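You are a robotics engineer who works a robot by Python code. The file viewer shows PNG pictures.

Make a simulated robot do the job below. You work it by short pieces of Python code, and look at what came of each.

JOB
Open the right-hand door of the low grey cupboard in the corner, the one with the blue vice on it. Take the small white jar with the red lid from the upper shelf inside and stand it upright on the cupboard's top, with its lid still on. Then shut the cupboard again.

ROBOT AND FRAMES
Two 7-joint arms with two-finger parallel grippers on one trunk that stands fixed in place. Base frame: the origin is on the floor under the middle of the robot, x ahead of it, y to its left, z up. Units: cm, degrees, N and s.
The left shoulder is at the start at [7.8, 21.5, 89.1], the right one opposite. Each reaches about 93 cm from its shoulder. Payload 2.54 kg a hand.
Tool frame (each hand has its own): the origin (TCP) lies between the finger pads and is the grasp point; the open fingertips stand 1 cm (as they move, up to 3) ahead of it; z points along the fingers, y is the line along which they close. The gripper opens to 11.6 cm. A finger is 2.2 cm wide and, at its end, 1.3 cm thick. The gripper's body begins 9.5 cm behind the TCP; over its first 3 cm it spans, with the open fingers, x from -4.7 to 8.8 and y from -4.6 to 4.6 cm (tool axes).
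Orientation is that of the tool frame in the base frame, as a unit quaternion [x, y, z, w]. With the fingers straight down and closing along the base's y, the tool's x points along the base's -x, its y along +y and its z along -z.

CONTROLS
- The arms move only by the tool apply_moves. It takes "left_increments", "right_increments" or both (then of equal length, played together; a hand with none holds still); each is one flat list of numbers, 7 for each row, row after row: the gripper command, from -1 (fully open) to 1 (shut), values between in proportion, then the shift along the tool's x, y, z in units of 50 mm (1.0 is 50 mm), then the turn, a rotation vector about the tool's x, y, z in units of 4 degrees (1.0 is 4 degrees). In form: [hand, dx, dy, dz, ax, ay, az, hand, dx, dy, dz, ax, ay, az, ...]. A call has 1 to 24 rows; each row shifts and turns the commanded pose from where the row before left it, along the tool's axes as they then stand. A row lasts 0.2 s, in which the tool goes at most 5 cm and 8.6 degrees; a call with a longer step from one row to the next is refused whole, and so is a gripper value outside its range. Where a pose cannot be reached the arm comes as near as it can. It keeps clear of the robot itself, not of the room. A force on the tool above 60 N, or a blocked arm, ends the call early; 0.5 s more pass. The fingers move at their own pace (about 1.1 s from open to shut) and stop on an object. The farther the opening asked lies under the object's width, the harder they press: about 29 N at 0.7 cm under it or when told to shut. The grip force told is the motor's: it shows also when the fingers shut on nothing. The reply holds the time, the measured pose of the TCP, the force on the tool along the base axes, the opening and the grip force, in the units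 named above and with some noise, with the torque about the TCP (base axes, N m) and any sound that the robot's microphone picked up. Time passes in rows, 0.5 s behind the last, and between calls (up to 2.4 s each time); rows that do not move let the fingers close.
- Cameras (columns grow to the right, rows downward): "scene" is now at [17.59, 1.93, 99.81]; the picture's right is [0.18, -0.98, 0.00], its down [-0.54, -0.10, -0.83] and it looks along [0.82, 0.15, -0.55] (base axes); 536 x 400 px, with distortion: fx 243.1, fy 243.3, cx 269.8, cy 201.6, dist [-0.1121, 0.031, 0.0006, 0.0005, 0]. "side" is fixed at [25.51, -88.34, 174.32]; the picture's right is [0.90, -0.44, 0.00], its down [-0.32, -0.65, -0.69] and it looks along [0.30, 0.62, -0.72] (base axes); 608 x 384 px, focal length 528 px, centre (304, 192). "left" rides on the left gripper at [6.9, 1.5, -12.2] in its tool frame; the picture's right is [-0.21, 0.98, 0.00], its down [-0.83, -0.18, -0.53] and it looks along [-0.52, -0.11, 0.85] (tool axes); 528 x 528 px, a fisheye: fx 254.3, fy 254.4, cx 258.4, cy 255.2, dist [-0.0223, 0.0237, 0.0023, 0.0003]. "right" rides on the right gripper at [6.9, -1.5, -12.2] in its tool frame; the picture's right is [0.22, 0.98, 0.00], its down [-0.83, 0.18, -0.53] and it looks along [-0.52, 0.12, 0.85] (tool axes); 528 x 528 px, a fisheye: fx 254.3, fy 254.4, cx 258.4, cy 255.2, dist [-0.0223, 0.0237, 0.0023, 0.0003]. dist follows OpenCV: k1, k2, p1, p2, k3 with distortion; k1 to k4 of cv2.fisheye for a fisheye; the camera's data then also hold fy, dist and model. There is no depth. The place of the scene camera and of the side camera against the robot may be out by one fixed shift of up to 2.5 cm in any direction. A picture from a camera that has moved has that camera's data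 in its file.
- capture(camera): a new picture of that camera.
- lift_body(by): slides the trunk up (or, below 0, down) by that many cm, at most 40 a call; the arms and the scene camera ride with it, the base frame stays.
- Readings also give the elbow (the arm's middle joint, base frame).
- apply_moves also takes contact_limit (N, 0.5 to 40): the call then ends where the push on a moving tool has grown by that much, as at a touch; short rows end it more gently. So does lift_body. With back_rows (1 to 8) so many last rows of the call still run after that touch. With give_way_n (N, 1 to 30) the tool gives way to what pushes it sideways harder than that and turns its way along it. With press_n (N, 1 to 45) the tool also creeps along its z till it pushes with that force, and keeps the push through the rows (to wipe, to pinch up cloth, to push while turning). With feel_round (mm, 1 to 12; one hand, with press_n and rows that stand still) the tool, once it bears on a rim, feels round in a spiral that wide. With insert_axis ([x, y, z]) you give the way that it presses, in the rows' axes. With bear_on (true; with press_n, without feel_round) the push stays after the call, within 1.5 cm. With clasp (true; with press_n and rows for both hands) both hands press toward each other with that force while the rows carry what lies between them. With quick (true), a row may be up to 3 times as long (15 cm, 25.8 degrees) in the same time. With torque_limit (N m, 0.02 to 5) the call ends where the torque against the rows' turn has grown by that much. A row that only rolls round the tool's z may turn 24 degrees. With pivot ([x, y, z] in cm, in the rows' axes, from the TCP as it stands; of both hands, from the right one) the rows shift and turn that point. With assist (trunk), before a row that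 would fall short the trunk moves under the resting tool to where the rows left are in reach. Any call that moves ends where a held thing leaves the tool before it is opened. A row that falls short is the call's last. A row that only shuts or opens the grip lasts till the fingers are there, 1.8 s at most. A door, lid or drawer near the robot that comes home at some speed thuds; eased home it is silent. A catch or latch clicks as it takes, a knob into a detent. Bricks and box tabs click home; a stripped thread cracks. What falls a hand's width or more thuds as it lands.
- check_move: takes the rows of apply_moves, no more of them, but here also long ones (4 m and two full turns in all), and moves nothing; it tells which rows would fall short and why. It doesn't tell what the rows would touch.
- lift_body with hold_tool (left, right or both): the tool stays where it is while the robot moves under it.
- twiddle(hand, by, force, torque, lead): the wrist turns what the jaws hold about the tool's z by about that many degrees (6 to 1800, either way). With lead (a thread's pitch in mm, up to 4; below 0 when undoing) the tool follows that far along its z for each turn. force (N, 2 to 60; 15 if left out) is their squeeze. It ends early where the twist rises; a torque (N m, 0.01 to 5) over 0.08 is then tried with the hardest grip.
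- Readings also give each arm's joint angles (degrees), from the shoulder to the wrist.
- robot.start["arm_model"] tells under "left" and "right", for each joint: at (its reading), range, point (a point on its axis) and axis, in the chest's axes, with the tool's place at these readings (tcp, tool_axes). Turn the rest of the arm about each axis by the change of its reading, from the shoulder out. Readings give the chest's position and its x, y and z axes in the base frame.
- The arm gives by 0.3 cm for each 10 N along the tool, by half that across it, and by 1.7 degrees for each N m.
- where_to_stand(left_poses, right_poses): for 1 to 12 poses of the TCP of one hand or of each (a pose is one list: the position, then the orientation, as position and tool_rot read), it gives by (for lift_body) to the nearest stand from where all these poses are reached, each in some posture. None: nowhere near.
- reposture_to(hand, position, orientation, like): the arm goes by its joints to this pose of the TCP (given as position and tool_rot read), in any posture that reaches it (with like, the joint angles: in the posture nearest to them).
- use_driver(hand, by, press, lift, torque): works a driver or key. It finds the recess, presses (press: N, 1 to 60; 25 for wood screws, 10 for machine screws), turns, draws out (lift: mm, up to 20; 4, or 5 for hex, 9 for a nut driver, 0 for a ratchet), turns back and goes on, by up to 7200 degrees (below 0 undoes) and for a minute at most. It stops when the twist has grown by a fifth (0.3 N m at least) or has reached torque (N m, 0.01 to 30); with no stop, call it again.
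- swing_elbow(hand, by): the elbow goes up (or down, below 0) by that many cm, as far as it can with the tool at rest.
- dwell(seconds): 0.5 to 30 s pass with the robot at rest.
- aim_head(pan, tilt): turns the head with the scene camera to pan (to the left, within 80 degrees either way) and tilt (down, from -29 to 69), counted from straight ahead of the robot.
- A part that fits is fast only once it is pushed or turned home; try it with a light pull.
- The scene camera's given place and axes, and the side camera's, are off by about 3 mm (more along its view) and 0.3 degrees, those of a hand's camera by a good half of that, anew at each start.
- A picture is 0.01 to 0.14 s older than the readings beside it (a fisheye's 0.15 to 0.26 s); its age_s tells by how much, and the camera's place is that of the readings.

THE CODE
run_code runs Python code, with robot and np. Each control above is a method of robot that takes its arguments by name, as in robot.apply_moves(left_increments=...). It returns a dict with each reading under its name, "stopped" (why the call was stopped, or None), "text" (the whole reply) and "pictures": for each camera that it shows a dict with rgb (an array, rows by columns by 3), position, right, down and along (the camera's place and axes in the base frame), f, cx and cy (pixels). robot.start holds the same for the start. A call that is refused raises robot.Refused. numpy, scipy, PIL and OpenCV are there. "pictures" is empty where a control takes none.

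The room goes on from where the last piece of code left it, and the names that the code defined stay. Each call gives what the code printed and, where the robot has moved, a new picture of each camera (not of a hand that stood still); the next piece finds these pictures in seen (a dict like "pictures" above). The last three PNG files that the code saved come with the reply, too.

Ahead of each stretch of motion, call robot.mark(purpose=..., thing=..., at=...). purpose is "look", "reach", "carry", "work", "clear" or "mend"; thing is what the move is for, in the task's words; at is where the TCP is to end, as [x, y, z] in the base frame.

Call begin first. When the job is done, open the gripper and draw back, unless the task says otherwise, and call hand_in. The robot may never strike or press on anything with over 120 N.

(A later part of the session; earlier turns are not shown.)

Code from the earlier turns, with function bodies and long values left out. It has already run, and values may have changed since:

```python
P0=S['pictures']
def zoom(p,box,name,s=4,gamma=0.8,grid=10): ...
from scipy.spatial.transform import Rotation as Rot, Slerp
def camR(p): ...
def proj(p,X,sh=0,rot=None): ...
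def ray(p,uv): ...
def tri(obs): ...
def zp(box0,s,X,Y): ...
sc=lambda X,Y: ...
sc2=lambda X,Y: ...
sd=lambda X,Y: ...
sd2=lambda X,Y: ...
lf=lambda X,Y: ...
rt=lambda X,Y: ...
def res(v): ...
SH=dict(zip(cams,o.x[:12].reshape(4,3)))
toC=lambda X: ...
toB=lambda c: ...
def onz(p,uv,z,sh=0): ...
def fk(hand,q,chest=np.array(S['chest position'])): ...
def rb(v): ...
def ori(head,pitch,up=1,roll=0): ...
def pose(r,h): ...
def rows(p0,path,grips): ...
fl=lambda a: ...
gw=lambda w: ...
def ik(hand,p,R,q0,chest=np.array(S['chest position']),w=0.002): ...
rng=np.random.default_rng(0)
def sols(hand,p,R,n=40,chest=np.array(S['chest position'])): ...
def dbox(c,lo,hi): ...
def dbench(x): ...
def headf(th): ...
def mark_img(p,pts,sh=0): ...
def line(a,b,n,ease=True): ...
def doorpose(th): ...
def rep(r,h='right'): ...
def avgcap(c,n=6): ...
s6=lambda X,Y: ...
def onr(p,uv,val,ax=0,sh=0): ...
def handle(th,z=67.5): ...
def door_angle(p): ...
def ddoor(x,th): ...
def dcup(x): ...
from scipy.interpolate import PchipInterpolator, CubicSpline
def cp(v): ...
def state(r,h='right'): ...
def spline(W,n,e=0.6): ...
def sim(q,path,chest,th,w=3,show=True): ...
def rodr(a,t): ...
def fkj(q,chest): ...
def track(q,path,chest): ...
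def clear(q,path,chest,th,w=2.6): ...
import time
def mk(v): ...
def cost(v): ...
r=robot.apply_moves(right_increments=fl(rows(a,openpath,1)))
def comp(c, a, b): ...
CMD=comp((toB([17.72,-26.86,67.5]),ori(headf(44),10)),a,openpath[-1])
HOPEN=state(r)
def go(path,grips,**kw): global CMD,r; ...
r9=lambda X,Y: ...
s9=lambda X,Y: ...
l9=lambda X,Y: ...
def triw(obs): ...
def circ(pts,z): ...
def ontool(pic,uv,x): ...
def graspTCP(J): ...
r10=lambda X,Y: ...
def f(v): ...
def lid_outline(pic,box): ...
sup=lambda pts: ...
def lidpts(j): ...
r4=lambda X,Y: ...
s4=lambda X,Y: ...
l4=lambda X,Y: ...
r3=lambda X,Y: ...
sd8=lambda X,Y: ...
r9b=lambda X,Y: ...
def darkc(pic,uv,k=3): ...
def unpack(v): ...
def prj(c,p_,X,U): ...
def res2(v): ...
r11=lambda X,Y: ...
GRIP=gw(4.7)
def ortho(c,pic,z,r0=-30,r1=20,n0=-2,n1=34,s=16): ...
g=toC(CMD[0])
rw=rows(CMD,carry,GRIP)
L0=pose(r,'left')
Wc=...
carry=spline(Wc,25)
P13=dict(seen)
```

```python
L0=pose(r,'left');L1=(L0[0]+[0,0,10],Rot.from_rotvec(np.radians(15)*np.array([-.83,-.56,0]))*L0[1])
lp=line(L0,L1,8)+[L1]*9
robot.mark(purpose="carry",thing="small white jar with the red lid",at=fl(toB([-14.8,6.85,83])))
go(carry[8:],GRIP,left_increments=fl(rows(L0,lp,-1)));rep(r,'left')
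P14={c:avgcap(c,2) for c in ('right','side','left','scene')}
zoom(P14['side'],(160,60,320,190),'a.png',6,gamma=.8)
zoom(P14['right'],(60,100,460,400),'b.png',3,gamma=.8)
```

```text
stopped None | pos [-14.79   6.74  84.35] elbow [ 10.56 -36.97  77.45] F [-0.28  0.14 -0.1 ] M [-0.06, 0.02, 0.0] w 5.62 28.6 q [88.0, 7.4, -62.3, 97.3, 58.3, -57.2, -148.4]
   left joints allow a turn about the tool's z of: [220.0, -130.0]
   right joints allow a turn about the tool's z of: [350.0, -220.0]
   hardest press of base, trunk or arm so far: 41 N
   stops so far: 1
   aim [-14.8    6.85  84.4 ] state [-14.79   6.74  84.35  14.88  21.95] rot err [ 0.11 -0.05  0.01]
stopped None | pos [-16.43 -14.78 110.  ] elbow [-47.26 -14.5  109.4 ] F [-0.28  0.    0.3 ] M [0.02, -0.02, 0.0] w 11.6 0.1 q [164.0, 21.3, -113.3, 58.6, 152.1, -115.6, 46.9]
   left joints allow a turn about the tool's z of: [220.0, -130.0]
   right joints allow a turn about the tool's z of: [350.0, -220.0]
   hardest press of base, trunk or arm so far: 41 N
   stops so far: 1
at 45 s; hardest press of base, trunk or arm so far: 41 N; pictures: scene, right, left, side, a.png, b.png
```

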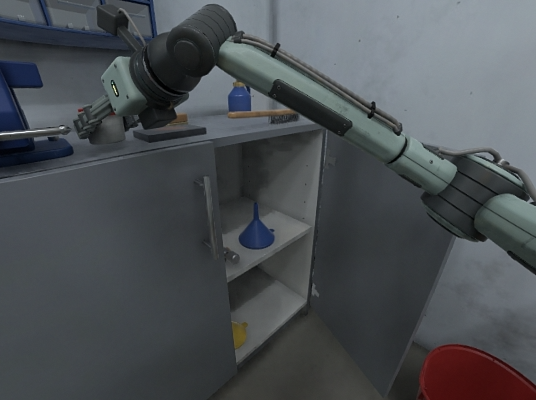

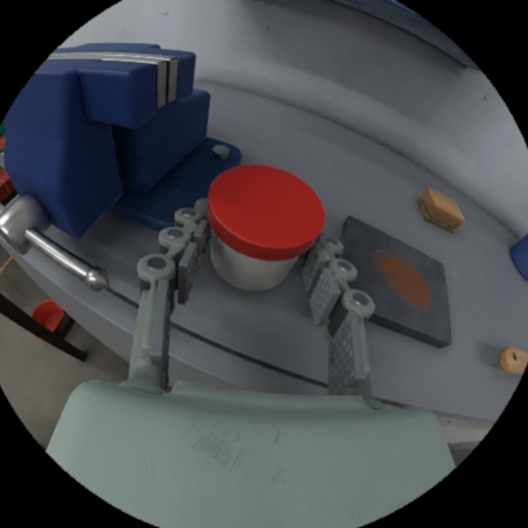

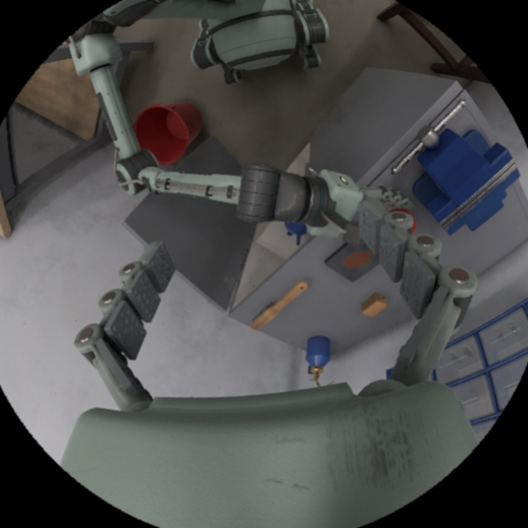

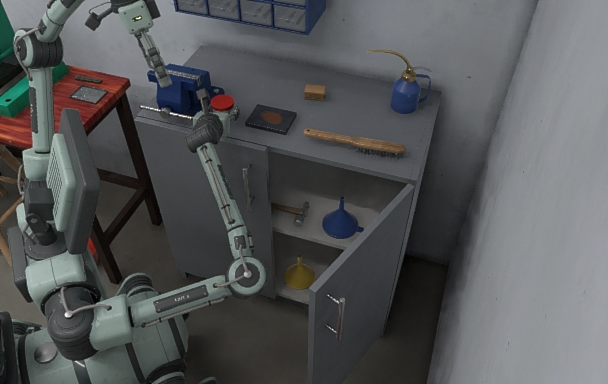

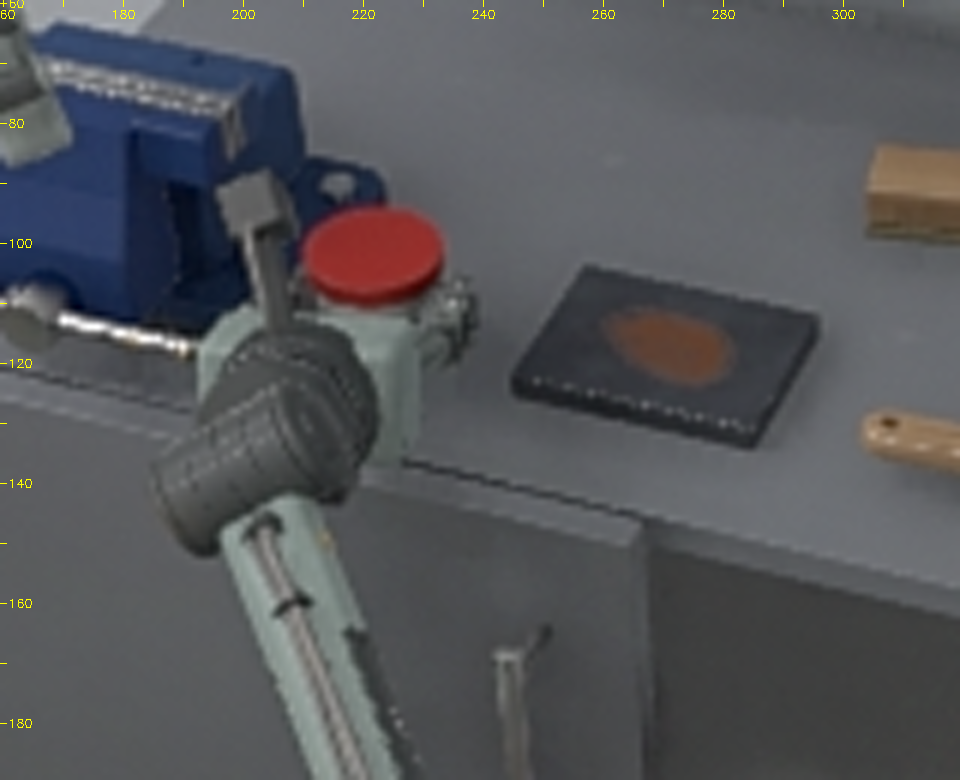

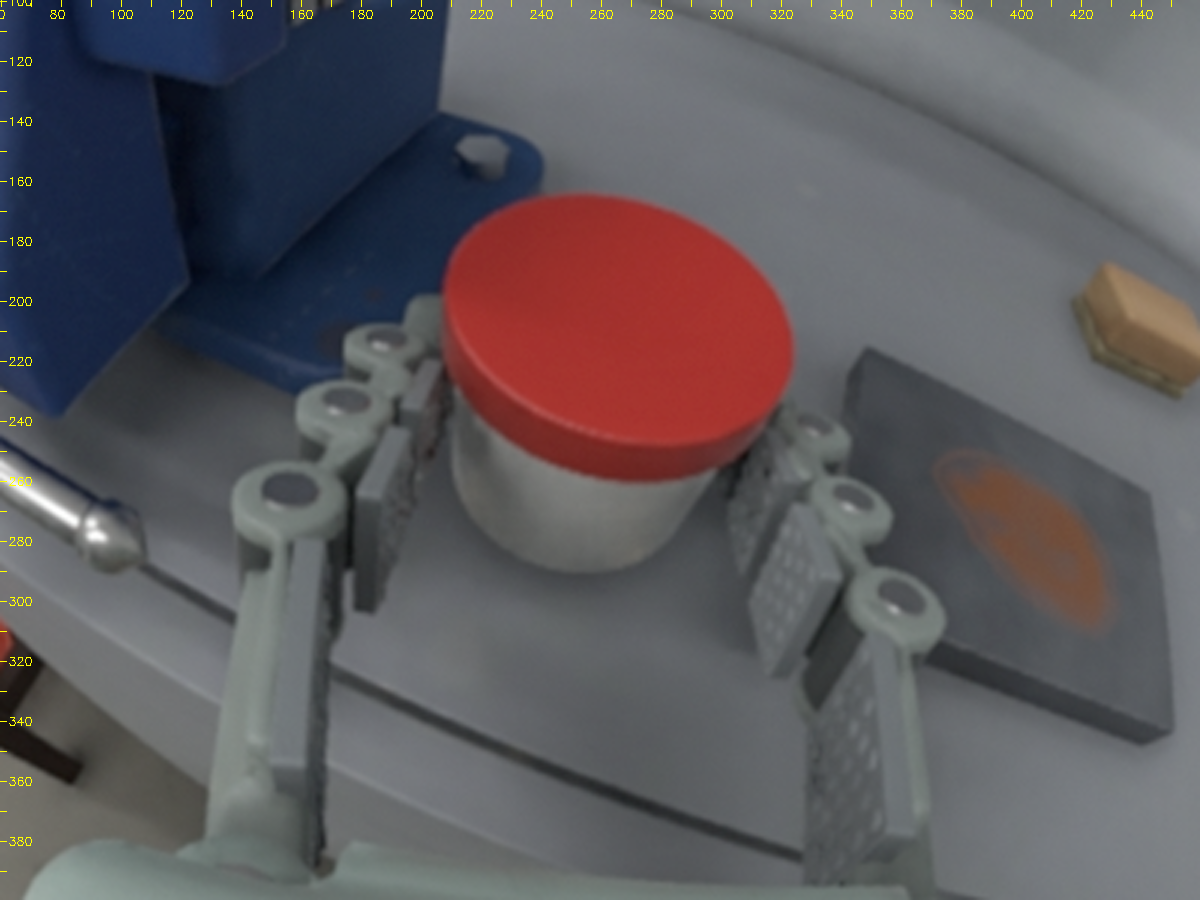

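```python
print('bar end',toC(tri([(P14['right'],(107,285),0),(P14['scene'],(72,129),SH['scene']),(P0['left'],lf(704,125),0)])))
p0,R0=CMD
go([(p0-[0,0,d],R0) for d in (.5,.9,1.1,1.25,1.4,1.52,1.64,1.76,1.88,2.0,2.12)],GRIP,contact_limit=3);
zoom(avgcap('scene',2),(50,80,170,170),'a.png',8,gamma=.8)
```

```text
bar end [-20.85   1.08  84.47]
stopped stopped in row 8 (right hand): the force on the tool changed by as much as was asked; the commanded pose now lies on the row's line, as far along as the tool got | pos [-14.82   6.82  83.07] elbow [ 10.62 -37.25  76.6 ] F [-0.21  0.78  0.5 ] M [-0.01, -0.02, -0.01] w 5.62 28.7 q [86.8, 7.8, -63.1, 98.2, 57.0, -56.5, -147.9]
   right joints allow a turn about the tool's z of: [190.0, -210.0]
   hardest press of base, trunk or arm so far: 41 N
   stops so far: 1
   stopped in row 8 (right hand): the force on the tool changed by as much as was asked; the commanded pose now lies on the row's line, as far along as the tool got
   aim [-14.8    6.85  82.28] state [-14.82   6.82  83.07  15.08  22.04] rot err [-0.08  0.04  0.19]
at 47 s; hardest press of base, trunk or arm so far: 41 N; pictures: scene, right, side, a.png
```

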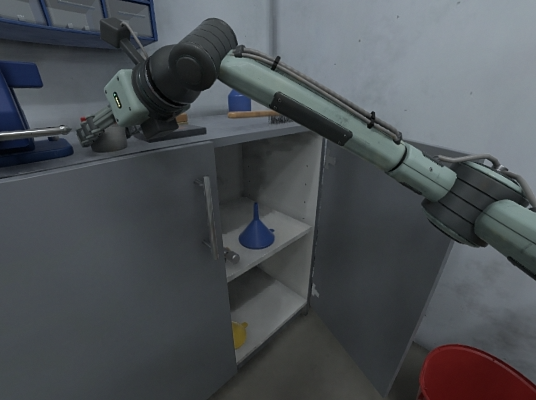

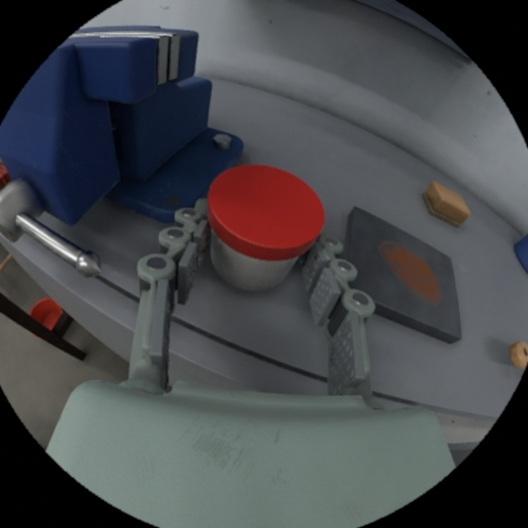

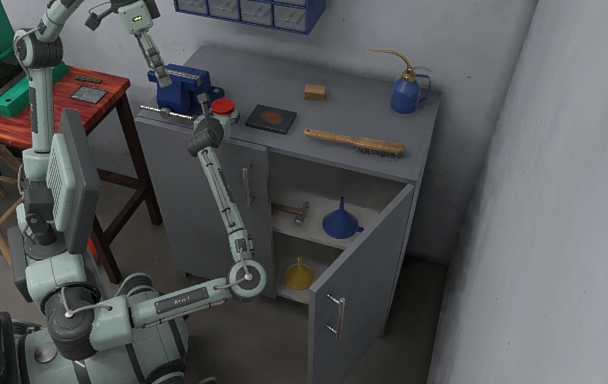

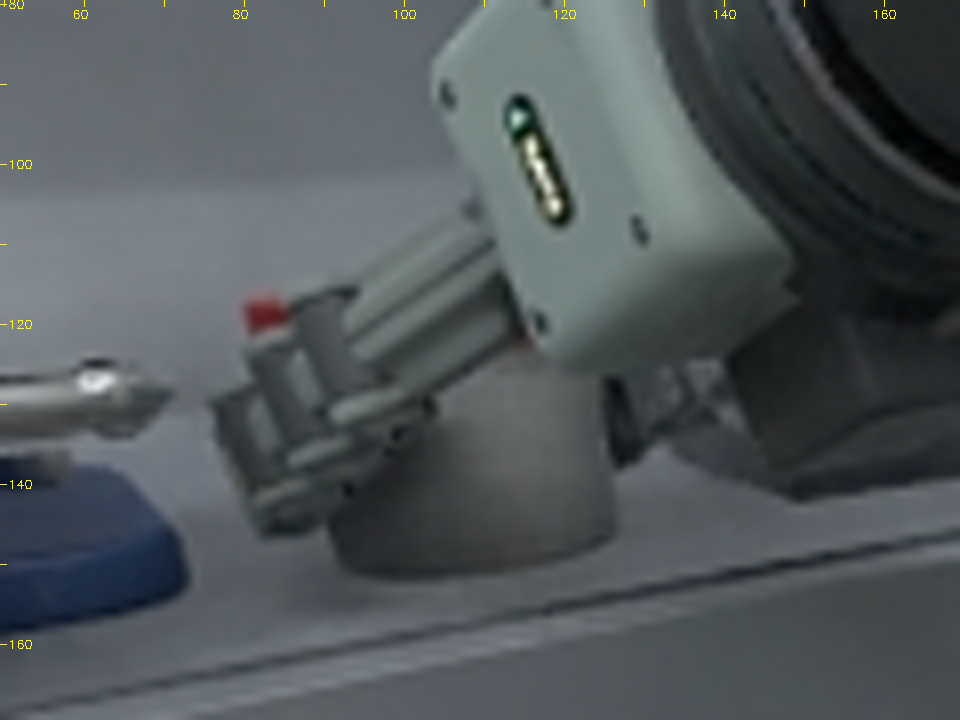

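```python
g=state(r);h=HOPEN[:3];qs=r['right_joint angles'];chest=np.array(r['chest position'])
Wb=[[*g],[-13.2,0.8,85.2,15,22],[-9.5,-8,87,22,21],[0,-22,87,42,18],[14,-36,86,54,15],[27,-42,81,50,12],[33.5,-41,72,41,10],[h[0]+2.5,h[1]-3.4,68,38.5,10]]
back=spline(Wb,23);print(clear(qs,back,chest,70.5))
q=sim(qs,back,chest,70.5,[7.2]*6+[3]*17)
rw=rows(CMD,back,0);print(np.linalg.norm(rw[:,1:4],axis=1).max()*5,np.linalg.norm(rw[:,4:],axis=1).max()*4)
```

```text
{'bench': np.float64(18.002793868633674), 'arm': np.float64(11.81036675801653), 'body': np.float64(10.631952665850712), 'fing': np.float64(2.310036724225535), 'wall': np.float64(8.604926685494469), 'q6': np.float64(117.37721898645823), 'q4': np.float64(46.53376946798919)}
[-14.5   5.6  83.6] e0.0 el [ 11. -38.  77.] bench 45 wall 46 | door arm 13 body 42 fing 44.1 | cup arm 20 body 9.5 fing 2.9 [  87.    9.  -62.  100.   58.  -58. -147.]
[-13.9   3.3  84.4] e0.0 el [ 12. -39.  77.] bench 43 wall 45 | door arm 13 body 41 fing 42.9 | cup arm 22 body 11.7 fing 3.8 [  87.   12.  -61.  104.   59.  -59. -146.]
[-12.9  -0.1  85.5] e0.0 el [ 14. -42.  77.] bench 41 wall 43 | door arm 12 body 39 fing 40.9 | cup arm 25 body 14.7 fing 4.8 [  88.   17.  -59.  110.   62.  -61. -146.]
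[-11.4  -4.   86.5] e0.0 el [ 16. -45.  77.] bench 38 wall 42 | door arm 12 body 36 fing 38.4 | cup arm 28 body 18.2 fing 5.9 [  87.   23.  -55.  115.   69.  -61. -150.]
[-9.7 -7.7 87. ] e0.0 el [ 17. -49.  76.] bench 34 wall 40 | door arm 14 body 33 fing 35.6 | cup arm 31 body 20.8 fing 7.7 [  84.   29.  -50.  118.   77.  -60. -157.]
[ -7.8 -11.   87. ] e0.0 el [ 18. -52.  74.] bench 32 wall 39 | door arm 15 body 30 fing 32.8 | cup arm 33 body 22.9 fing 9.8 [  81.   34.  -46.  120.   86.  -60. -165.]
[ -5.9 -14.1  87. ] e0.9 el [ 18. -53.  70.] bench 33 wall 40 | door arm 15 body 26 fing 31.2 | cup arm 36 body 25.1 fing 12.9 [  73.   35.  -35.  121.   92.  -67. -172.]
[ -3.8 -17.1  87. ] e3.3 el [ 15. -49.  65.] bench 38 wall 42 | door arm 15 body 23 fing 28.1 | cup arm 39 body 27.6 fing 14.7 [  64.   25.  -17.  122.   91.  -84. -172.]
[ -1.5 -20.1  87. ] e5.0 el [ 10. -42.  63.] bench 41 wall 47 | door arm 16 body 19 fing 25.0 | cup arm 39 body 30.4 fing 17.1 [  61.    9.    1.  121.   91. -107. -172.]
[  0.9 -23.2  87. ] e5.8 el [  9. -40.  63.] bench 40 wall 45 | door arm 15 body 17 fing 21.8 | cup arm 38 body 33.5 fing 19.9 [  61.    6.   10.  119.   96. -115. -172.]
[  3.6 -26.4  86.9] e6.8 el [ 11. -43.  63.] bench 37 wall 42 | door arm 13 body 15 fing 18.5 | cup arm 41 body 36.9 fing 23.2 [  61.   11.   14.  117.  105. -115. -172.]
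[  6.6 -29.6  86.7] e8.1 el [ 12. -45.  62.] bench 34 wall 39 | door arm 13 body 13 fing 15.1 | cup arm 44 body 40.1 fing 26.8 [  60.   15.   17.  114.  112. -115. -172.]
[  9.7 -32.7  86.5] e9.6 el [ 13. -48.  62.] bench 32 wall 36 | door arm 14 body 12 fing 11.8 | cup arm 46 body 42.6 fing 30.5 [  58.   19.   21.  111.  119. -115. -172.]
[ 13.  -35.3  86.1] e11.2 el [ 14. -50.  62.] bench 29 wall 34 | door arm 16 body 11 fing 9.3 | cup arm 49 body 44.9 fing 34.1 [  57.   22.   24.  108.  123. -115. -172.]
[ 16.5 -37.6  85.5] e13.1 el [ 14. -52.  61.] bench 27 wall 31 | door arm 17 body 11 fing 7.5 | cup arm 51 body 47.0 fing 36.7 [  56.   25.   27.  105.  126. -115. -172.]
[ 20.6 -39.9  84.3] e15.4 el [ 14. -54.  61.] bench 24 wall 29 | door arm 19 body 12 fing 5.2 | cup arm 53 body 49.2 fing 38.8 [  53.   28.   30.  102.  127. -115. -172.]
[ 24.5 -41.5  82.5] e17.9 el [ 14. -56.  60.] bench 22 wall 27 | door arm 21 body 15 fing 2.7 | cup arm 54 body 50.9 fing 40.3 [  51.   30.   33.   99.  127. -115. -172.]
[ 27.7 -42.   80.5] e20.2 el [ 14. -56.  59.] bench 20 wall 26 | door arm 22 body 16 fing 2.3 | cup arm 55 body 51.5 fing 40.7 [  49.   30.   35.   98.  125. -115. -172.]
[ 30.6 -41.8  77.4] e22.5 el [ 13. -57.  58.] bench 20 wall 26 | door arm 22 body 17 fing 4.2 | cup arm 55 body 51.7 fing 40.6 [  46.   30.   38.   97.  120. -115. -172.]
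[ 32.9 -41.3  73.7] e24.6 el [ 12. -58.  57.] bench 19 wall 26 | door arm 23 body 17 fing 3.7 | cup arm 55 body 51.8 fing 40.4 [  43.   30.   39.   98.  115. -115. -172.]
[ 33.8 -40.4  70.8] e26.0 el [ 11. -58.  56.] bench 20 wall 26 | door arm 23 body 17 fing 3.6 | cup arm 55 body 51.3 fing 39.4 [  41.   29.   39.  100.  112. -115. -172.]
[ 34.1 -38.6  68.9] e26.9 el [ 11. -57.  55.] bench 21 wall 27 | door arm 22 body 16 fing 3.0 | cup arm 55 body 49.7 fing 37.6 [  40.   28.   38.  101.  108. -115. -172.]
[ 34.1 -37.6  68. ] e27.3 el [ 11. -57.  55.] bench 22 wall 27 | door arm 22 body 15 fing 2.7 | cup arm 55 body 48.7 fing 36.6 [  40.   27.   37.  101.  106. -115. -172.]
4.817517754294374 4.952148260692293
at 47 s; hardest press of base, trunk or arm so far: 41 N; pictures: none, as the robot has not moved
```

```python
W0=np.array([[*g],[-13.2,0.8,85.2,15,22],[-10,-9,83.5,16,17],[-4,-20,75,24,9],[2,-32,68,48,6],[14,-41,66,62,7],[28,-43.3,66.5,49,10],[h[0]+2.5,h[1]-3.4,67.8,38.5,10]])
def mk(v):
    W=W0.copy();W[2:7]+=v.reshape(5,5)*[1,1,1,2,2];return W
def cost(v,show=False):
    W=mk(v);pa=spline(W,22);c=clear(qs,pa,chest,70.5,3);Q,_=track(qs,pa,chest)
    fing=np.concatenate([p+R_.apply([[-1,s*4.6,2.3] for s in(-1,1)]) for p,R_ in pa[3:]]);cf=dcup(fing).min()
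    rw=rows(CMD,pa,0);sm=(np.diff(np.array([p for p,_ in pa]),2,axis=0)**2).sum()+(np.diff(rw[:,4:]*2,axis=0)**2).sum()
    L=np.sqrt((np.diff(W[:,:3],axis=0)**2).sum(1)+((np.diff(W[:,3:],axis=0)*.4)**2).sum(1)).sum()
    hg=lambda x:max(0,x)**2
    if show: print(c,cf,Q[-1],Q.min(0),Q.max(0),abs(np.diff(Q,axis=0)).max(0))
    return hg(13-c['bench'])+hg(10.5-c['arm'])+hg(9.5-c['body'])+4*hg(2.7-c['fing'])+hg(8.6-c['wall'])+.1*hg(c['q6']-108)+.05*L+.05*sm+2*hg(4-cf)+.05*hg(-155-Q[:,6].min())+.02*hg(abs(Q[-1,4]+10)-20)
print(cost(np.zeros(25),True))
t0=time.time();v=np.zeros(25);best=cost(v);sig=.7
while time.time()-t0<45:
    d=rng.normal(size=(5,5))*sig*(rng.random((5,5))<.3)+rng.normal(size=5)*sig*.4*(rng.random()<.5)
    c=cost(v+d.ravel())
    if c<best: best=c;v=v+d.ravel()
print(best);print(mk(v).round(1));cost(v,True);Wb=mk(v)
back=spline(Wb,27);q=sim(qs,back,chest,70.5,[7.2]*6+[3]*21)
rw=rows(CMD,back,0);print(np.linalg.norm(rw[:,1:4],axis=1).max()*5,np.linalg.norm(rw[:,4:],axis=1).max()*4)
```

```text
{'bench': np.float64(7.2613268649093925), 'arm': np.float64(11.770692296645613), 'body': np.float64(9.255280212065458), 'fing': np.float64(2.346407621092323), 'wall': np.float64(8.771342507322075), 'q6': np.float64(111.6542938474699), 'q4': np.float64(46.44687745423534)} 3.810809912351864 [  56.93   56.62  -30.98   46.45  138.12 -106.55 -264.26] [  19.7     9.47  -62.18   46.45   58.17 -111.65 -269.6 ] [  87.72   78.15  -25.86  138.12  161.33  -24.33 -143.89] [13.93 10.95 10.26 10.04 33.75 13.53 37.28]
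1026.2528745802997
656.7107115332666
[[-14.8   6.8  83.1  15.1  22. ]
 [-13.2   0.8  85.2  15.   22. ]
 [-18.2 -21.9  92.7  17.8  16.4]
 [-12.7 -43.4  95.   25.4   1.2]
 [  2.3 -51.8  87.   33.6 -14.2]
 [  5.9 -52.1  84.6  32.2 -15.1]
 [ 29.2 -42.5  70.4  30.   -3.8]
 [ 34.1 -37.6  67.8  38.5  10. ]]
{'bench': np.float64(20.43148154463939), 'arm': np.float64(11.769507881293562), 'body': np.float64(14.239114534315213), 'fing': np.float64(2.48770231168371), 'wall': np.float64(8.771675627594085), 'q6': np.float64(130.73620881112072), 'q4': np.float64(46.461727563865914)} 9.256630462826633 [  57.13   31.81   31.71   46.46   80.21 -130.74 -254.78] [  36.71   10.17  -62.07   46.46   58.33 -130.74 -254.78] [  95.53   52.97   64.79  149.35  136.5   -57.73 -125.38] [15.04 11.81 23.37 11.65 14.96 10.43 13.31]
[-14.3   5.5  83.5] e0.0 el [ 11. -38.  77.] bench 44 wall 46 | door arm 13 body 42 fing 43.8 | cup arm 20 body 9.6 fing 2.9 [  87.   10.  -62.  100.   58.  -57. -148.]
[-13.5   2.9  84.5] e0.0 el [ 13. -40.  77.] bench 43 wall 45 | door arm 12 body 41 fing 42.3 | cup arm 22 body 11.9 fing 3.8 [  87.   13.  -61.  105.   60.  -59. -147.]
[-13.3  -1.   85.9] e0.0 el [ 14. -42.  78.] bench 40 wall 43 | door arm 12 body 40 fing 41.1 | cup arm 26 body 15.7 fing 5.2 [  88.   17.  -58.  111.   62.  -62. -144.]
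[-14.2  -5.7  87.6] e0.0 el [ 15. -44.  78.] bench 38 wall 42 | door arm 12 body 39 fing 40.8 | cup arm 31 body 20.3 fing 7.5 [  89.   21.  -55.  119.   64.  -66. -140.]
[-15.6 -10.3  89.4] e0.0 el [ 16. -45.  80.] bench 37 wall 41 | door arm 12 body 40 fing 41.0 | cup arm 35 body 25.1 fing 11.5 [  91.   23.  -51.  125.   67.  -69. -136.]
[-17.1 -14.9  91. ] e0.0 el [ 16. -47.  81.] bench 35 wall 41 | door arm 13 body 41 fing 41.2 | cup arm 39 body 29.8 fing 15.9 [  94.   26.  -47.  132.   71.  -72. -131.]
[-18.1 -19.5  92.3] e0.0 el [ 17. -49.  82.] bench 33 wall 40 | door arm 15 body 41 fing 42.6 | cup arm 43 body 34.3 fing 20.8 [  95.   29.  -42.  137.   75.  -73. -127.]
[-18.2 -24.1  93.1] e0.0 el [ 18. -52.  82.] bench 30 wall 40 | door arm 17 body 42 fing 41.8 | cup arm 47 body 38.1 fing 25.1 [  96.   33.  -35.  142.   82.  -74. -125.]
[-17.5 -29.   93.8] e0.8 el [ 18. -55.  81.] bench 27 wall 39 | door arm 20 body 41 fing 40.6 | cup arm 51 body 42.1 fing 29.7 [  94.   39.  -24.  144.   92.  -74. -127.]
[-16.4 -34.   94.4] e2.0 el [ 19. -58.  79.] bench 24 wall 38 | door arm 22 body 41 fing 39.6 | cup arm 55 body 46.1 fing 34.1 [  89.   44.  -10.  144.  104.  -75. -133.]
[-15.  -38.6  94.8] e2.4 el [ 19. -60.  75.] bench 22 wall 38 | door arm 24 body 41 fing 38.7 | cup arm 58 body 49.8 fing 37.7 [  80.   45.    7.  144.  113.  -79. -137.]
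[-13.3 -42.3  95. ] e2.0 el [ 18. -59.  72.] bench 19 wall 39 | door arm 23 body 40 fing 37.8 | cup arm 58 body 52.7 fing 40.7 [  72.   42.   23.  144.  120.  -84. -140.]
[-11.2 -45.1  94.7] e1.3 el [ 17. -57.  68.] bench 16 wall 40 | door arm 21 body 39 fing 36.5 | cup arm 57 body 54.7 fing 42.8 [  65.   36.   36.  144.  124.  -89. -142.]
[ -8.1 -47.7  93.3] e0.1 el [ 15. -54.  63.] bench 13 wall 42 | door arm 20 body 36 fing 33.9 | cup arm 53 body 56.2 fing 44.2 [  58.   28.   49.  144.  128.  -95. -147.]
[ -4.2 -49.9  91. ] e0.0 el [ 12. -51.  59.] bench 12 wall 45 | door arm 19 body 34 fing 30.7 | cup arm 49 body 57.4 fing 45.4 [  52.   21.   58.  140.  132. -102. -154.]
[ -0.1 -51.4  88.5] e0.0 el [ 10. -50.  57.] bench 11 wall 45 | door arm 20 body 31 fing 27.4 | cup arm 47 body 58.5 fing 46.3 [  49.   16.   64.  133.  134. -109. -160.]
[  3.9 -52.   86. ] e0.0 el [  9. -49.  55.] bench 12 wall 41 | door arm 20 body 29 fing 24.1 | cup arm 46 body 59.5 fing 46.9 [  47.   13.   67.  127.  134. -115. -167.]
[  8.  -52.   83.3] e2.3 el [  8. -51.  53.] bench 12 wall 39 | door arm 22 body 27 fing 20.2 | cup arm 49 body 60.3 fing 47.3 [  42.   15.   67.  123.  132. -115. -172.]
[ 12.3 -51.1  80.5] e6.3 el [  7. -52.  53.] bench 13 wall 37 | door arm 23 body 25 fing 16.1 | cup arm 49 body 60.8 fing 47.5 [  40.   16.   66.  120.  130. -115. -172.]
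[ 16.7 -49.5  77.8] e10.3 el [  7. -53.  52.] bench 14 wall 35 | door arm 24 body 23 fing 12.1 | cup arm 50 body 61.2 fing 47.7 [  39.   17.   64.  117.  126. -115. -172.]
[ 20.9 -47.5  75.3] e14.2 el [  7. -54.  52.] bench 14 wall 34 | door arm 24 body 20 fing 8.4 | cup arm 51 body 59.7 fing 46.6 [  38.   17.   62.  114.  121. -115. -172.]
[ 24.8 -45.4  73. ] e17.8 el [  8. -54.  52.] bench 15 wall 32 | door arm 24 body 19 fing 5.3 | cup arm 51 body 57.8 fing 44.6 [  38.   19.   58.  111.  116. -115. -172.]
[ 28.1 -43.3  71.1] e20.7 el [  8. -55.  53.] bench 16 wall 31 | door arm 24 body 18 fing 4.3 | cup arm 52 body 55.6 fing 42.8 [  38.   20.   54.  109.  112. -115. -172.]
[ 30.7 -41.3  69.6] e23.1 el [  9. -55.  53.] bench 18 wall 29 | door arm 24 body 17 fing 3.5 | cup arm 53 body 53.4 fing 40.8 [  38.   22.   50.  106.  108. -115. -172.]
[ 32.6 -39.5  68.6] e25.2 el [ 10. -56.  54.] bench 19 wall 28 | door arm 23 body 16 fing 2.3 | cup arm 54 body 51.2 fing 38.7 [  39.   24.   44.  104.  107. -115. -172.]
[ 33.6 -38.3  68. ] e26.7 el [ 10. -57.  55.] bench 21 wall 27 | door arm 22 body 16 fing 2.5 | cup arm 54 body 49.5 fing 37.3 [  39.   26.   39.  102.  106. -115. -172.]
[ 34.1 -37.6  67.8] e27.4 el [ 11. -57.  55.] bench 22 wall 27 | door arm 22 body 15 fing 2.7 | cup arm 55 body 48.7 fing 36.6 [  40.   27.   37.  101.  106. -115. -172.]
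5.370279179696416 6.226996372301754
at 47 s; hardest press of base, trunk or arm so far: 41 N; pictures: none, as the robot has not moved
```

```python
def qof(v,q0): return ik('right',*cp(v),np.array(q0,float),chest,w=.02)[0]
qA=qof([-13.2,0.8,85.2,15,22],qs)
qB=np.array([82,42,-68,124,36,-46,-130.]);qC=np.array([76,66,-80,119,8,8,-113.]);qD=np.array([72,75,-83,99,-9,74,-106.])
qE=qof([22,-43.5,65,60,10],[72,72,-83,67,-16,108,-106]);qF=qof([30.8,-42.7,66.8,46,10],[75,69,-81,52,-14,106,-101])
qG=qof([h[0]+2.5,h[1]-3.4,67.5,38.5,10],[78,64,-80,47,-14,100,-96])
QW=np.array([qof(g,qs),qA,qB,qC,qD,qE,qF,qG])
def jpose(q):
    p,Rm,_,_=fkj(q,chest);return p,Rot.from_matrix(Rm)
for q in QW: p,R_=jpose(q);print(state({'right_position':p,'right_tool_rot':R_.as_quat()}))
def plen(P): return np.r_[0,np.cumsum([np.hypot(np.linalg.norm(b[0]-a[0]),.55*np.degrees((a[1].inv()*b[1]).magnitude())) for a,b in zip(P[:-1],P[1:])])]
t=plen([jpose(q) for q in QW]);f=PchipInterpolator(t,QW);tt=np.linspace(0,t[-1],300);Ls=plen([jpose(q) for q in f(tt)])
n=26;v=np.minimum(1,np.minimum(np.arange(1,n+1),np.arange(n,0,-1))/3.);s=np.cumsum(v)/v.sum()
back=[jpose(q) for q in f(np.interp(s*Ls[-1],Ls,tt))]
q=sim(qs,back,chest,70.5,[7.2]*6+[3]*20)
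rw=rows(CMD,back,0);print(np.linalg.norm(rw[:,1:4],axis=1).max()*5,np.linalg.norm(rw[:,4:],axis=1).max()*4)
print(robot.check_move(right_increments=fl(rows(CMD,back[1:24]+[back[-1]],0)))['text'])
```

```text
[-14.82   6.82  83.07  15.08  22.04]
[-13.2    0.81  85.2   15.    22.  ]
[ 1.69 -5.72 81.05 -1.81  8.98]
[  8.39 -14.12  74.96  15.26  -2.25]
[  9.73 -31.45  66.49  53.86   5.23]
[ 22.   -43.5   65.    60.01  10.  ]
[ 30.8 -42.7  66.8  46.   10. ]
[ 34.12 -37.62  67.5   38.5   10.  ]
[-14.7   5.4  83.8] e0.0 el [ 11. -38.  77.] bench 44 wall 46 | door arm 13 body 42 fing 44.1 | cup arm 20 body 9.9 fing 3.1 [  87.    9.  -62.  101.   59.  -58. -148.]
[-14.1   2.4  84.9] e0.0 el [ 13. -40.  77.] bench 43 wall 45 | door arm 12 body 41 fing 42.8 | cup arm 23 body 12.6 fing 4.2 [  88.   13.  -60.  105.   61.  -60. -147.]
[-11.2  -0.9  84.9] e0.0 el [ 15. -43.  76.] bench 40 wall 43 | door arm 12 body 38 fing 39.1 | cup arm 25 body 15.0 fing 4.2 [  86.   19.  -59.  112.   59.  -61. -144.]
[-7.8 -2.7 83.9] e0.0 el [ 16. -46.  75.] bench 37 wall 41 | door arm 13 body 35 fing 35.4 | cup arm 26 body 15.4 fing 3.5 [  83.   25.  -58.  118.   53.  -60. -142.]
[-4.4 -4.  82.7] e0.0 el [ 17. -49.  72.] bench 35 wall 40 | door arm 14 body 32 fing 31.8 | cup arm 26 body 15.1 fing 3.2 [  79.   30.  -58.  122.   47.  -58. -141.]
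[-0.7 -5.1 81.6] e0.0 el [ 17. -53.  70.] bench 33 wall 40 | door arm 15 body 28 fing 28.1 | cup arm 26 body 15.3 fing 3.6 [  74.   35.  -57.  124.   41.  -54. -140.]
[ 3.3 -6.1 80.7] e0.0 el [ 18. -56.  69.] bench 31 wall 40 | door arm 16 body 25 fing 26.0 | cup arm 27 body 16.6 fing 4.4 [  69.   40.  -55.  124.   36.  -49. -140.]
[ 7.  -7.6 79.6] e0.0 el [ 17. -60.  67.] bench 28 wall 40 | door arm 15 body 21 fing 22.0 | cup arm 29 body 19.0 fing 7.3 [  64.   46.  -53.  123.   35.  -38. -142.]
[ 8.8 -9.9 77.9] e0.0 el [ 17. -65.  68.] bench 23 wall 40 | door arm 14 body 16 fing 19.0 | cup arm 32 body 22.0 fing 9.7 [  62.   54.  -56.  122.   39.  -21. -147.]
[  9.  -12.3  76.1] e0.2 el [ 17. -69.  73.] bench 18 wall 40 | door arm 12 body 13 fing 17.4 | cup arm 35 body 24.7 fing 12.0 [  72.   63.  -73.  121.   44.   -3. -149.]
[  8.2 -14.5  74.8] e0.2 el [ 17. -71.  77.] bench 14 wall 40 | door arm 10 body 11 fing 16.8 | cup arm 38 body 26.6 fing 12.9 [  86.   67.  -93.  119.   34.   12. -137.]
[  7.4 -16.8  73.5] e0.1 el [ 17. -72.  78.] bench 13 wall 40 | door arm 8 body 9 fing 16.4 | cup arm 40 body 28.4 fing 14.4 [  93.   69. -102.  117.   24.   23. -128.]
[  7.  -19.5  72. ] e0.0 el [ 16. -73.  78.] bench 12 wall 38 | door arm 6 body 7 fing 15.5 | cup arm 42 body 30.5 fing 16.7 [  95.   70. -106.  114.   16.   34. -123.]
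[  7.1 -22.4  70.4] e0.0 el [ 16. -74.  78.] bench 11 wall 36 | door arm 6 body 6 fing 14.2 | cup arm 44 body 33.0 fing 19.1 [  96.   72. -109.  111.   10.   44. -119.]
[  7.6 -25.4  68.8] e0.0 el [ 16. -75.  78.] bench 10 wall 34 | door arm 6 body 5 fing 12.5 | cup arm 45 body 35.7 fing 21.7 [  97.   73. -111.  108.    5.   54. -117.]
[  8.6 -28.6  67.4] e0.0 el [ 15. -75.  78.] bench 10 wall 31 | door arm 7 body 5 fing 10.5 | cup arm 47 body 38.6 fing 24.7 [  97.   74. -113.  103.    2.   64. -115.]
[  9.9 -31.8  66.4] e0.0 el [ 15. -75.  78.] bench 10 wall 28 | door arm 8 body 5 fing 8.2 | cup arm 48 body 41.6 fing 27.9 [  98.   74. -114.   98.   -1.   75. -113.]
[ 12.  -35.1  65.7] e0.0 el [ 15. -75.  78.] bench 10 wall 25 | door arm 11 body 5 fing 5.5 | cup arm 49 body 44.0 fing 31.7 [  98.   74. -115.   92.   -4.   85. -112.]
[ 14.7 -38.5  65.2] e0.0 el [ 16. -75.  78.] bench 10 wall 22 | door arm 15 body 7 fing 3.8 | cup arm 51 body 46.6 fing 36.0 [  98.   74. -115.   86.   -6.   94. -112.]
[ 18.1 -41.7  65. ] e0.0 el [ 16. -75.  78.] bench 10 wall 18 | door arm 18 body 10 fing 4.9 | cup arm 54 body 49.3 fing 40.4 [  98.   73. -116.   78.   -7.  102. -111.]
[ 21.9 -43.5  65. ] e0.0 el [ 16. -75.  78.] bench 10 wall 15 | door arm 22 body 13 fing 4.8 | cup arm 57 body 51.5 fing 44.1 [  98.   73. -116.   70.   -7.  106. -111.]
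[ 25.5 -43.7  65.3] e0.0 el [ 16. -74.  78.] bench 11 wall 13 | door arm 25 body 16 fing 3.4 | cup arm 59 body 52.5 fing 44.3 [  98.   72. -116.   63.   -5.  106. -110.]
[ 29.1 -43.3  66.2] e0.0 el [ 16. -73.  78.] bench 12 wall 11 | door arm 28 body 17 fing 4.3 | cup arm 61 body 53.0 fing 43.0 [  97.   70. -116.   56.   -2.  106. -108.]
[ 32.2 -41.2  67.2] e0.0 el [ 17. -71.  78.] bench 13 wall 9 | door arm 27 body 17 fing 3.3 | cup arm 60 body 51.6 fing 40.4 [  96.   66. -115.   49.    1.  105. -106.]
[ 33.6 -38.9  67.4] e0.0 el [ 18. -69.  78.] bench 14 wall 9 | door arm 26 body 16 fing 2.5 | cup arm 59 body 49.8 fing 37.9 [  95.   64. -114.   47.    2.  101. -105.]
[ 34.1 -37.6  67.5] e0.0 el [ 18. -69.  78.] bench 15 wall 9 | door arm 26 body 15 fing 2.7 | cup arm 58 body 48.7 fing 36.6 [  95.   63. -114.   46.    3.  100. -105.]
4.6622501890438 7.377808290655174
every row is in reach
at 47 s; hardest press of base, trunk or arm so far: 41 N; pictures: scene, side
```

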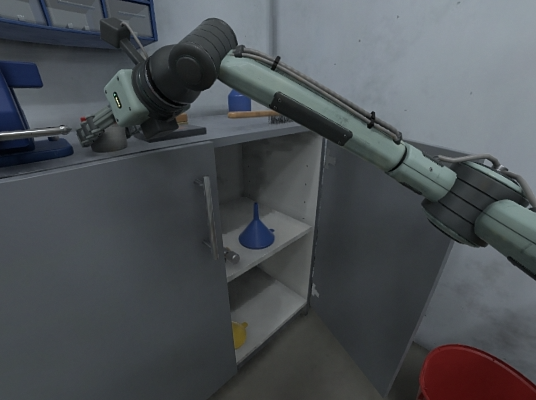

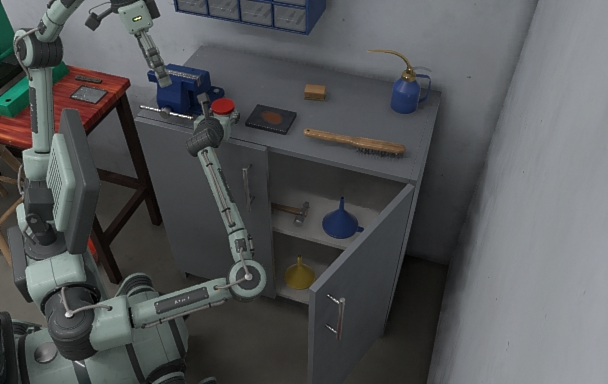

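```python
W0=np.array([[*g],[-13.2,0.8,85.2,15,22],[-7,-7.5,81,6,16],[1.5,-12,71.5,-2,5],[2.5,-19.5,66,19,1],[0,-30.3,64,52,3],[7.8,-39.5,63.5,66,6],[21.6,-43.5,65,60,9],[30.5,-42.8,66.8,46,10],[h[0]+2.5,h[1]-3.4,67.5,38.5,10]])
back=spline(W0,34);q=sim(qs,back,chest,70.5,[7.2]*6+[3]*28)
rw=rows(CMD,back,0);print(np.linalg.norm(rw[:,1:4],axis=1).max()*5,np.linalg.norm(rw[:,4:],axis=1).max()*4)
```

```text
[-14.6   5.7  83.6] e0.0 el [ 11. -38.  77.] bench 45 wall 46 | door arm 13 body 42 fing 44.2 | cup arm 20 body 9.6 fing 3.0 [  87.    9.  -62.  100.   58.  -58. -148.]
[-14.1   3.6  84.6] e0.0 el [ 12. -39.  77.] bench 43 wall 45 | door arm 13 body 41 fing 43.2 | cup arm 22 body 11.5 fing 3.9 [  88.   12.  -61.  104.   59.  -59. -147.]
[-13.2   0.8  85.2] e0.0 el [ 14. -41.  77.] bench 41 wall 44 | door arm 12 body 40 fing 41.5 | cup arm 24 body 13.9 fing 4.5 [  88.   15.  -59.  108.   61.  -61. -146.]
[-11.7  -2.1  84.6] e0.0 el [ 15. -44.  76.] bench 39 wall 42 | door arm 12 body 38 fing 39.1 | cup arm 26 body 15.8 fing 4.0 [  86.   20.  -58.  115.   60.  -62. -143.]
[-9.7 -4.8 83.3] e0.0 el [ 16. -47.  74.] bench 37 wall 41 | door arm 13 body 35 fing 36.3 | cup arm 27 body 16.5 fing 3.5 [  82.   26.  -57.  122.   55.  -62. -139.]
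[-7.7 -6.9 81.6] e0.0 el [ 17. -50.  72.] bench 35 wall 40 | door arm 15 body 33 fing 33.5 | cup arm 28 body 16.8 fing 4.8 [  78.   30.  -57.  127.   49.  -62. -136.]
[-5.5 -8.4 79.7] e0.0 el [ 17. -53.  70.] bench 33 wall 40 | door arm 16 body 30 fing 32.9 | cup arm 28 body 17.1 fing 4.3 [  73.   35.  -56.  131.   44.  -59. -134.]
[-2.9 -9.5 77.3] e0.0 el [ 17. -56.  67.] bench 31 wall 40 | door arm 18 body 28 fing 30.3 | cup arm 29 body 17.3 fing 3.6 [  66.   40.  -56.  134.   36.  -55. -133.]
[ -0.4 -10.4  74.6] e0.0 el [ 16. -60.  65.] bench 28 wall 41 | door arm 20 body 26 fing 27.9 | cup arm 29 body 18.2 fing 4.3 [  58.   44.  -55.  135.   28.  -48. -132.]
[  1.2 -11.5  72.2] e0.0 el [ 15. -63.  63.] bench 25 wall 42 | door arm 21 body 25 fing 26.1 | cup arm 31 body 19.5 fing 5.8 [  50.   47.  -53.  135.   21.  -43. -131.]
[  1.8 -13.   70.4] e0.0 el [ 15. -66.  62.] bench 22 wall 43 | door arm 21 body 24 fing 25.0 | cup arm 32 body 21.2 fing 7.4 [  45.   51.  -52.  136.   17.  -36. -130.]
[  2.1 -14.8  68.7] e0.0 el [ 14. -70.  63.] bench 18 wall 43 | door arm 21 body 21 fing 23.5 | cup arm 35 body 23.3 fing 9.4 [  41.   57.  -52.  135.   17.  -24. -131.]
[  2.4 -16.8  67.3] e0.0 el [ 14. -73.  66.] bench 15 wall 43 | door arm 18 body 19 fing 22.0 | cup arm 37 body 25.6 fing 11.6 [  43.   65.  -58.  132.   20.   -8. -132.]
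[  2.5 -18.9  66.2] e0.1 el [ 15. -75.  70.] bench 13 wall 43 | door arm 16 body 16 fing 20.7 | cup arm 39 body 27.7 fing 13.9 [  52.   71.  -70.  129.   18.    6. -127.]
[  2.4 -20.8  65.6] e0.1 el [ 15. -76.  72.] bench 12 wall 43 | door arm 14 body 15 fing 19.8 | cup arm 41 body 29.5 fing 15.8 [  59.   74.  -77.  127.   11.   16. -119.]
[  2.  -22.7  65.1] e0.0 el [ 14. -76.  73.] bench 12 wall 43 | door arm 13 body 13 fing 19.2 | cup arm 42 body 31.0 fing 17.0 [  62.   75.  -81.  124.    4.   26. -114.]
[  1.3 -24.5  64.8] e0.0 el [ 14. -77.  73.] bench 11 wall 42 | door arm 12 body 12 fing 18.9 | cup arm 43 body 32.2 fing 18.2 [  64.   76.  -83.  122.    0.   35. -110.]
[  0.7 -26.4  64.4] e0.0 el [ 14. -77.  73.] bench 11 wall 41 | door arm 11 body 12 fing 18.7 | cup arm 44 body 33.3 fing 19.6 [  65.   76.  -84.  120.   -3.   43. -107.]
[  0.2 -28.4  64.2] e0.0 el [ 14. -77.  74.] bench 11 wall 40 | door arm 10 body 11 fing 18.5 | cup arm 45 body 34.5 fing 21.3 [  66.   77.  -85.  118.   -6.   50. -106.]
[  0.  -30.5  64. ] e0.0 el [ 14. -77.  74.] bench 11 wall 39 | door arm 10 body 11 fing 18.1 | cup arm 46 body 35.9 fing 23.3 [  66.   78.  -85.  116.   -8.   57. -105.]
[  1.  -33.   63.8] e0.0 el [ 14. -78.  74.] bench 10 wall 37 | door arm 10 body 10 fing 16.6 | cup arm 48 body 38.1 fing 25.9 [  67.   78.  -85.  113.   -9.   66. -104.]
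[  3.2 -35.8  63.6] e0.0 el [ 14. -78.  74.] bench 10 wall 33 | door arm 10 body 9 fing 14.2 | cup arm 50 body 40.9 fing 29.0 [  68.   79.  -85.  108.  -11.   76. -104.]
[  5.9 -38.2  63.5] e0.0 el [ 14. -78.  75.] bench 10 wall 30 | door arm 11 body 9 fing 11.6 | cup arm 51 body 44.0 fing 32.1 [  68.   79.  -85.  102.  -12.   85. -104.]
[  8.6 -39.9  63.5] e0.0 el [ 14. -78.  75.] bench 10 wall 27 | door arm 13 body 10 fing 9.4 | cup arm 52 body 46.7 fing 34.6 [  69.   79.  -84.   97.  -13.   90. -105.]
[ 12.  -41.4  63.8] e0.0 el [ 14. -78.  75.] bench 10 wall 24 | door arm 15 body 10 fing 7.5 | cup arm 53 body 49.0 fing 37.2 [  70.   79.  -84.   91.  -13.   96. -105.]
[ 15.8 -42.6  64.2] e0.0 el [ 14. -77.  75.] bench 11 wall 21 | door arm 19 body 11 fing 6.9 | cup arm 55 body 50.3 fing 40.0 [  71.   78.  -83.   84.  -13.  101. -104.]
[ 19.6 -43.4  64.7] e0.0 el [ 15. -76.  75.] bench 12 wall 17 | door arm 21 body 12 fing 5.8 | cup arm 56 body 51.4 fing 42.7 [  72.   76.  -83.   75.  -14.  105. -104.]
[ 22.9 -43.5  65.2] e0.0 el [ 15. -75.  75.] bench 13 wall 15 | door arm 23 body 14 fing 4.2 | cup arm 57 body 51.7 fing 44.2 [  73.   73.  -82.   68.  -14.  108. -103.]
[ 25.9 -43.4  65.8] e0.0 el [ 16. -74.  75.] bench 14 wall 13 | door arm 25 body 16 fing 3.0 | cup arm 59 body 52.1 fing 43.8 [  75.   72.  -82.   61.  -14.  108. -102.]
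[ 28.7 -43.1  66.4] e0.0 el [ 16. -73.  75.] bench 14 wall 11 | door arm 27 body 17 fing 3.8 | cup arm 60 body 52.6 fing 42.8 [  76.   71.  -82.   56.  -14.  108. -101.]
[ 31.1 -42.6  66.9] e0.0 el [ 16. -73.  75.] bench 14 wall 10 | door arm 28 body 18 fing 4.6 | cup arm 61 body 52.7 fing 41.8 [ 76.  69. -81.  52. -14. 106. -99.]
[ 32.7 -40.6  67.2] e0.0 el [ 17. -71.  75.] bench 15 wall 9 | door arm 27 body 17 fing 3.0 | cup arm 60 body 51.2 fing 39.7 [ 77.  67. -81.  49. -14. 104. -98.]
[ 33.7 -38.6  67.4] e0.0 el [ 17. -70.  74.] bench 16 wall 9 | door arm 26 body 16 fing 2.6 | cup arm 59 body 49.6 fing 37.7 [ 78.  65. -81.  47. -14. 102. -97.]
[ 34.1 -37.6  67.5] e0.0 el [ 17. -69.  74.] bench 17 wall 9 | door arm 26 body 15 fing 2.7 | cup arm 58 body 48.7 fing 36.6 [ 78.  64. -81.  46. -14. 100. -97.]
4.02865610761049 6.872195068223547
at 47 s; hardest press of base, trunk or arm so far: 41 N; pictures: none, as the robot has not moved
```

```python
W0=np.array([[*g],[-13.2,0.8,85.2,15,22],[-7.5,-8.3,81.8,7,16],[1.5,-12.5,70.5,-2,4],[2.5,-19.5,64,19,0],[0,-30.3,62,52,2.5],[7.8,-39.5,61.5,66,6],[21.6,-43.5,64,60,9],[30.5,-42.8,66.6,46,10],[h[0]+2.5,h[1]-3.4,67.5,38.5,10]])
back=spline(W0,32);c=clear(qs,back,chest,70.5,3);print(c)
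gb=[gw(7.2)]*4+[gw(2.8)]*28
qq=sim(qs,back[:16],chest,70.5,show=False);print('expected',qq,toC(fk('right',qq,chest)[2][3]));qe=sim(qq,back[16:],chest,70.5,show=False);print(qe)
chk=robot.check_move(right_increments=fl(rows(CMD,back[:24],0)))['text'];print(chk)
if 'every row' in chk and c['bench']>10.5 and c['arm']>9 and abs(qe[5]-100)<5:
    robot.mark(purpose="clear",thing="small white jar with the red lid",at=fl(back[15][0]))
    go([CMD]+back[:16],[gw(7.2)]+gb[:16])
```

```text
{'bench': np.float64(10.316784730568585), 'arm': np.float64(9.786669874558651), 'body': np.float64(9.309311704310222), 'fing': np.float64(2.5856561016701107), 'wall': np.float64(8.771340818006188), 'q6': np.float64(108.39348376127482), 'q4': np.float64(46.32102911959247)}
expected [  52.53   74.23  -74.45  120.51   -1.17   34.14 -111.89] [ 13.98 -76.6   71.15]
[ 73.63  63.38 -71.82  46.33 -18.33 100.89 -94.55]
every row is in reach
at 47 s; hardest press of base, trunk or arm so far: 41 N; pictures: scene, side
```

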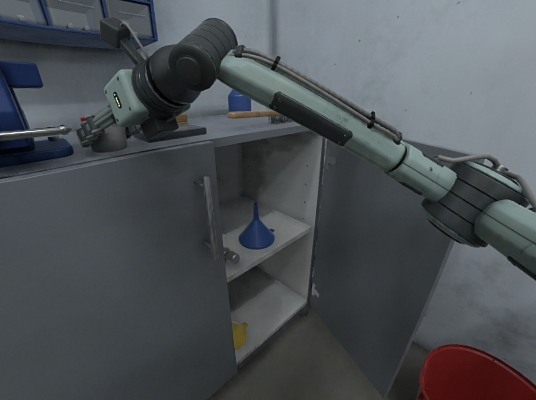

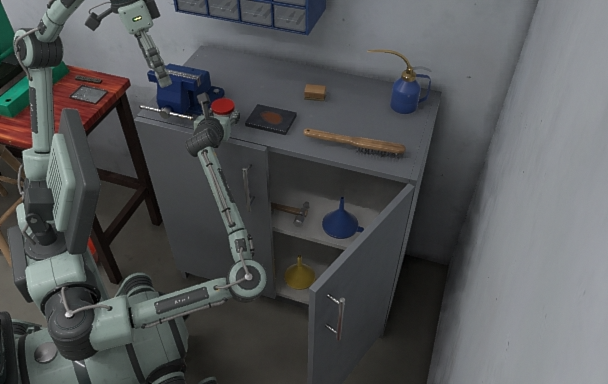

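```python
W0[5:7,1]+=0.5
back=spline(W0,32);c=clear(qs,back,chest,70.5,3);print(c)
qq=sim(qs,back[:16],chest,70.5,show=False);print('expected',qq,toC(fk('right',qq,chest)[2][3]));qe=sim(qq,back[16:],chest,70.5,show=False);print(qe)
chk=robot.check_move(right_increments=fl(rows(CMD,back[:24],0)))['text'];print(chk)
if 'every row' in chk and c['bench']>10.5 and c['arm']>9 and abs(qe[5]-100)<5:
    robot.mark(purpose="clear",thing="small white jar with the red lid",at=fl(back[15][0]))
    go([CMD]+back[:16],[gw(7.2)]+gb[:16])
```

```text
{'bench': np.float64(10.592622523710219), 'arm': np.float64(9.258463985399557), 'body': np.float64(8.773912407113807), 'fing': np.float64(2.5857887417826344), 'wall': np.float64(8.771340806683789), 'q6': np.float64(108.36577185213345), 'q4': np.float64(46.32102761217588)}
expected [  52.8    73.88  -74.61  120.31   -1.35   34.08 -111.66] [ 14.06 -76.42  71.07]
[ 73.84  63.41 -72.25  46.33 -18.11 100.86 -94.65]
every row is in reach
stopped None | pos [  1.34 -23.84  62.6 ] elbow [ 14.11 -76.16  71.68] F [-0.    0.14 -0.4 ] M [0.02, 0.02, -0.04] w 2.78 0.0 q [56.8, 74.0, -79.6, 120.4, 1.6, 33.8, -114.4]
   right joints allow a turn about the tool's z of: [320.0, -110.0]
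   hardest press of base, trunk or arm so far: 41 N
   stops so far: 1
   aim [  1.44 -23.92  62.8 ] state [  1.34 -23.84  62.6   34.21   0.59] rot err [ 0.23 -0.09 -0.18]
at 51 s; hardest press of base, trunk or arm so far: 41 N; pictures: scene, right, side
```

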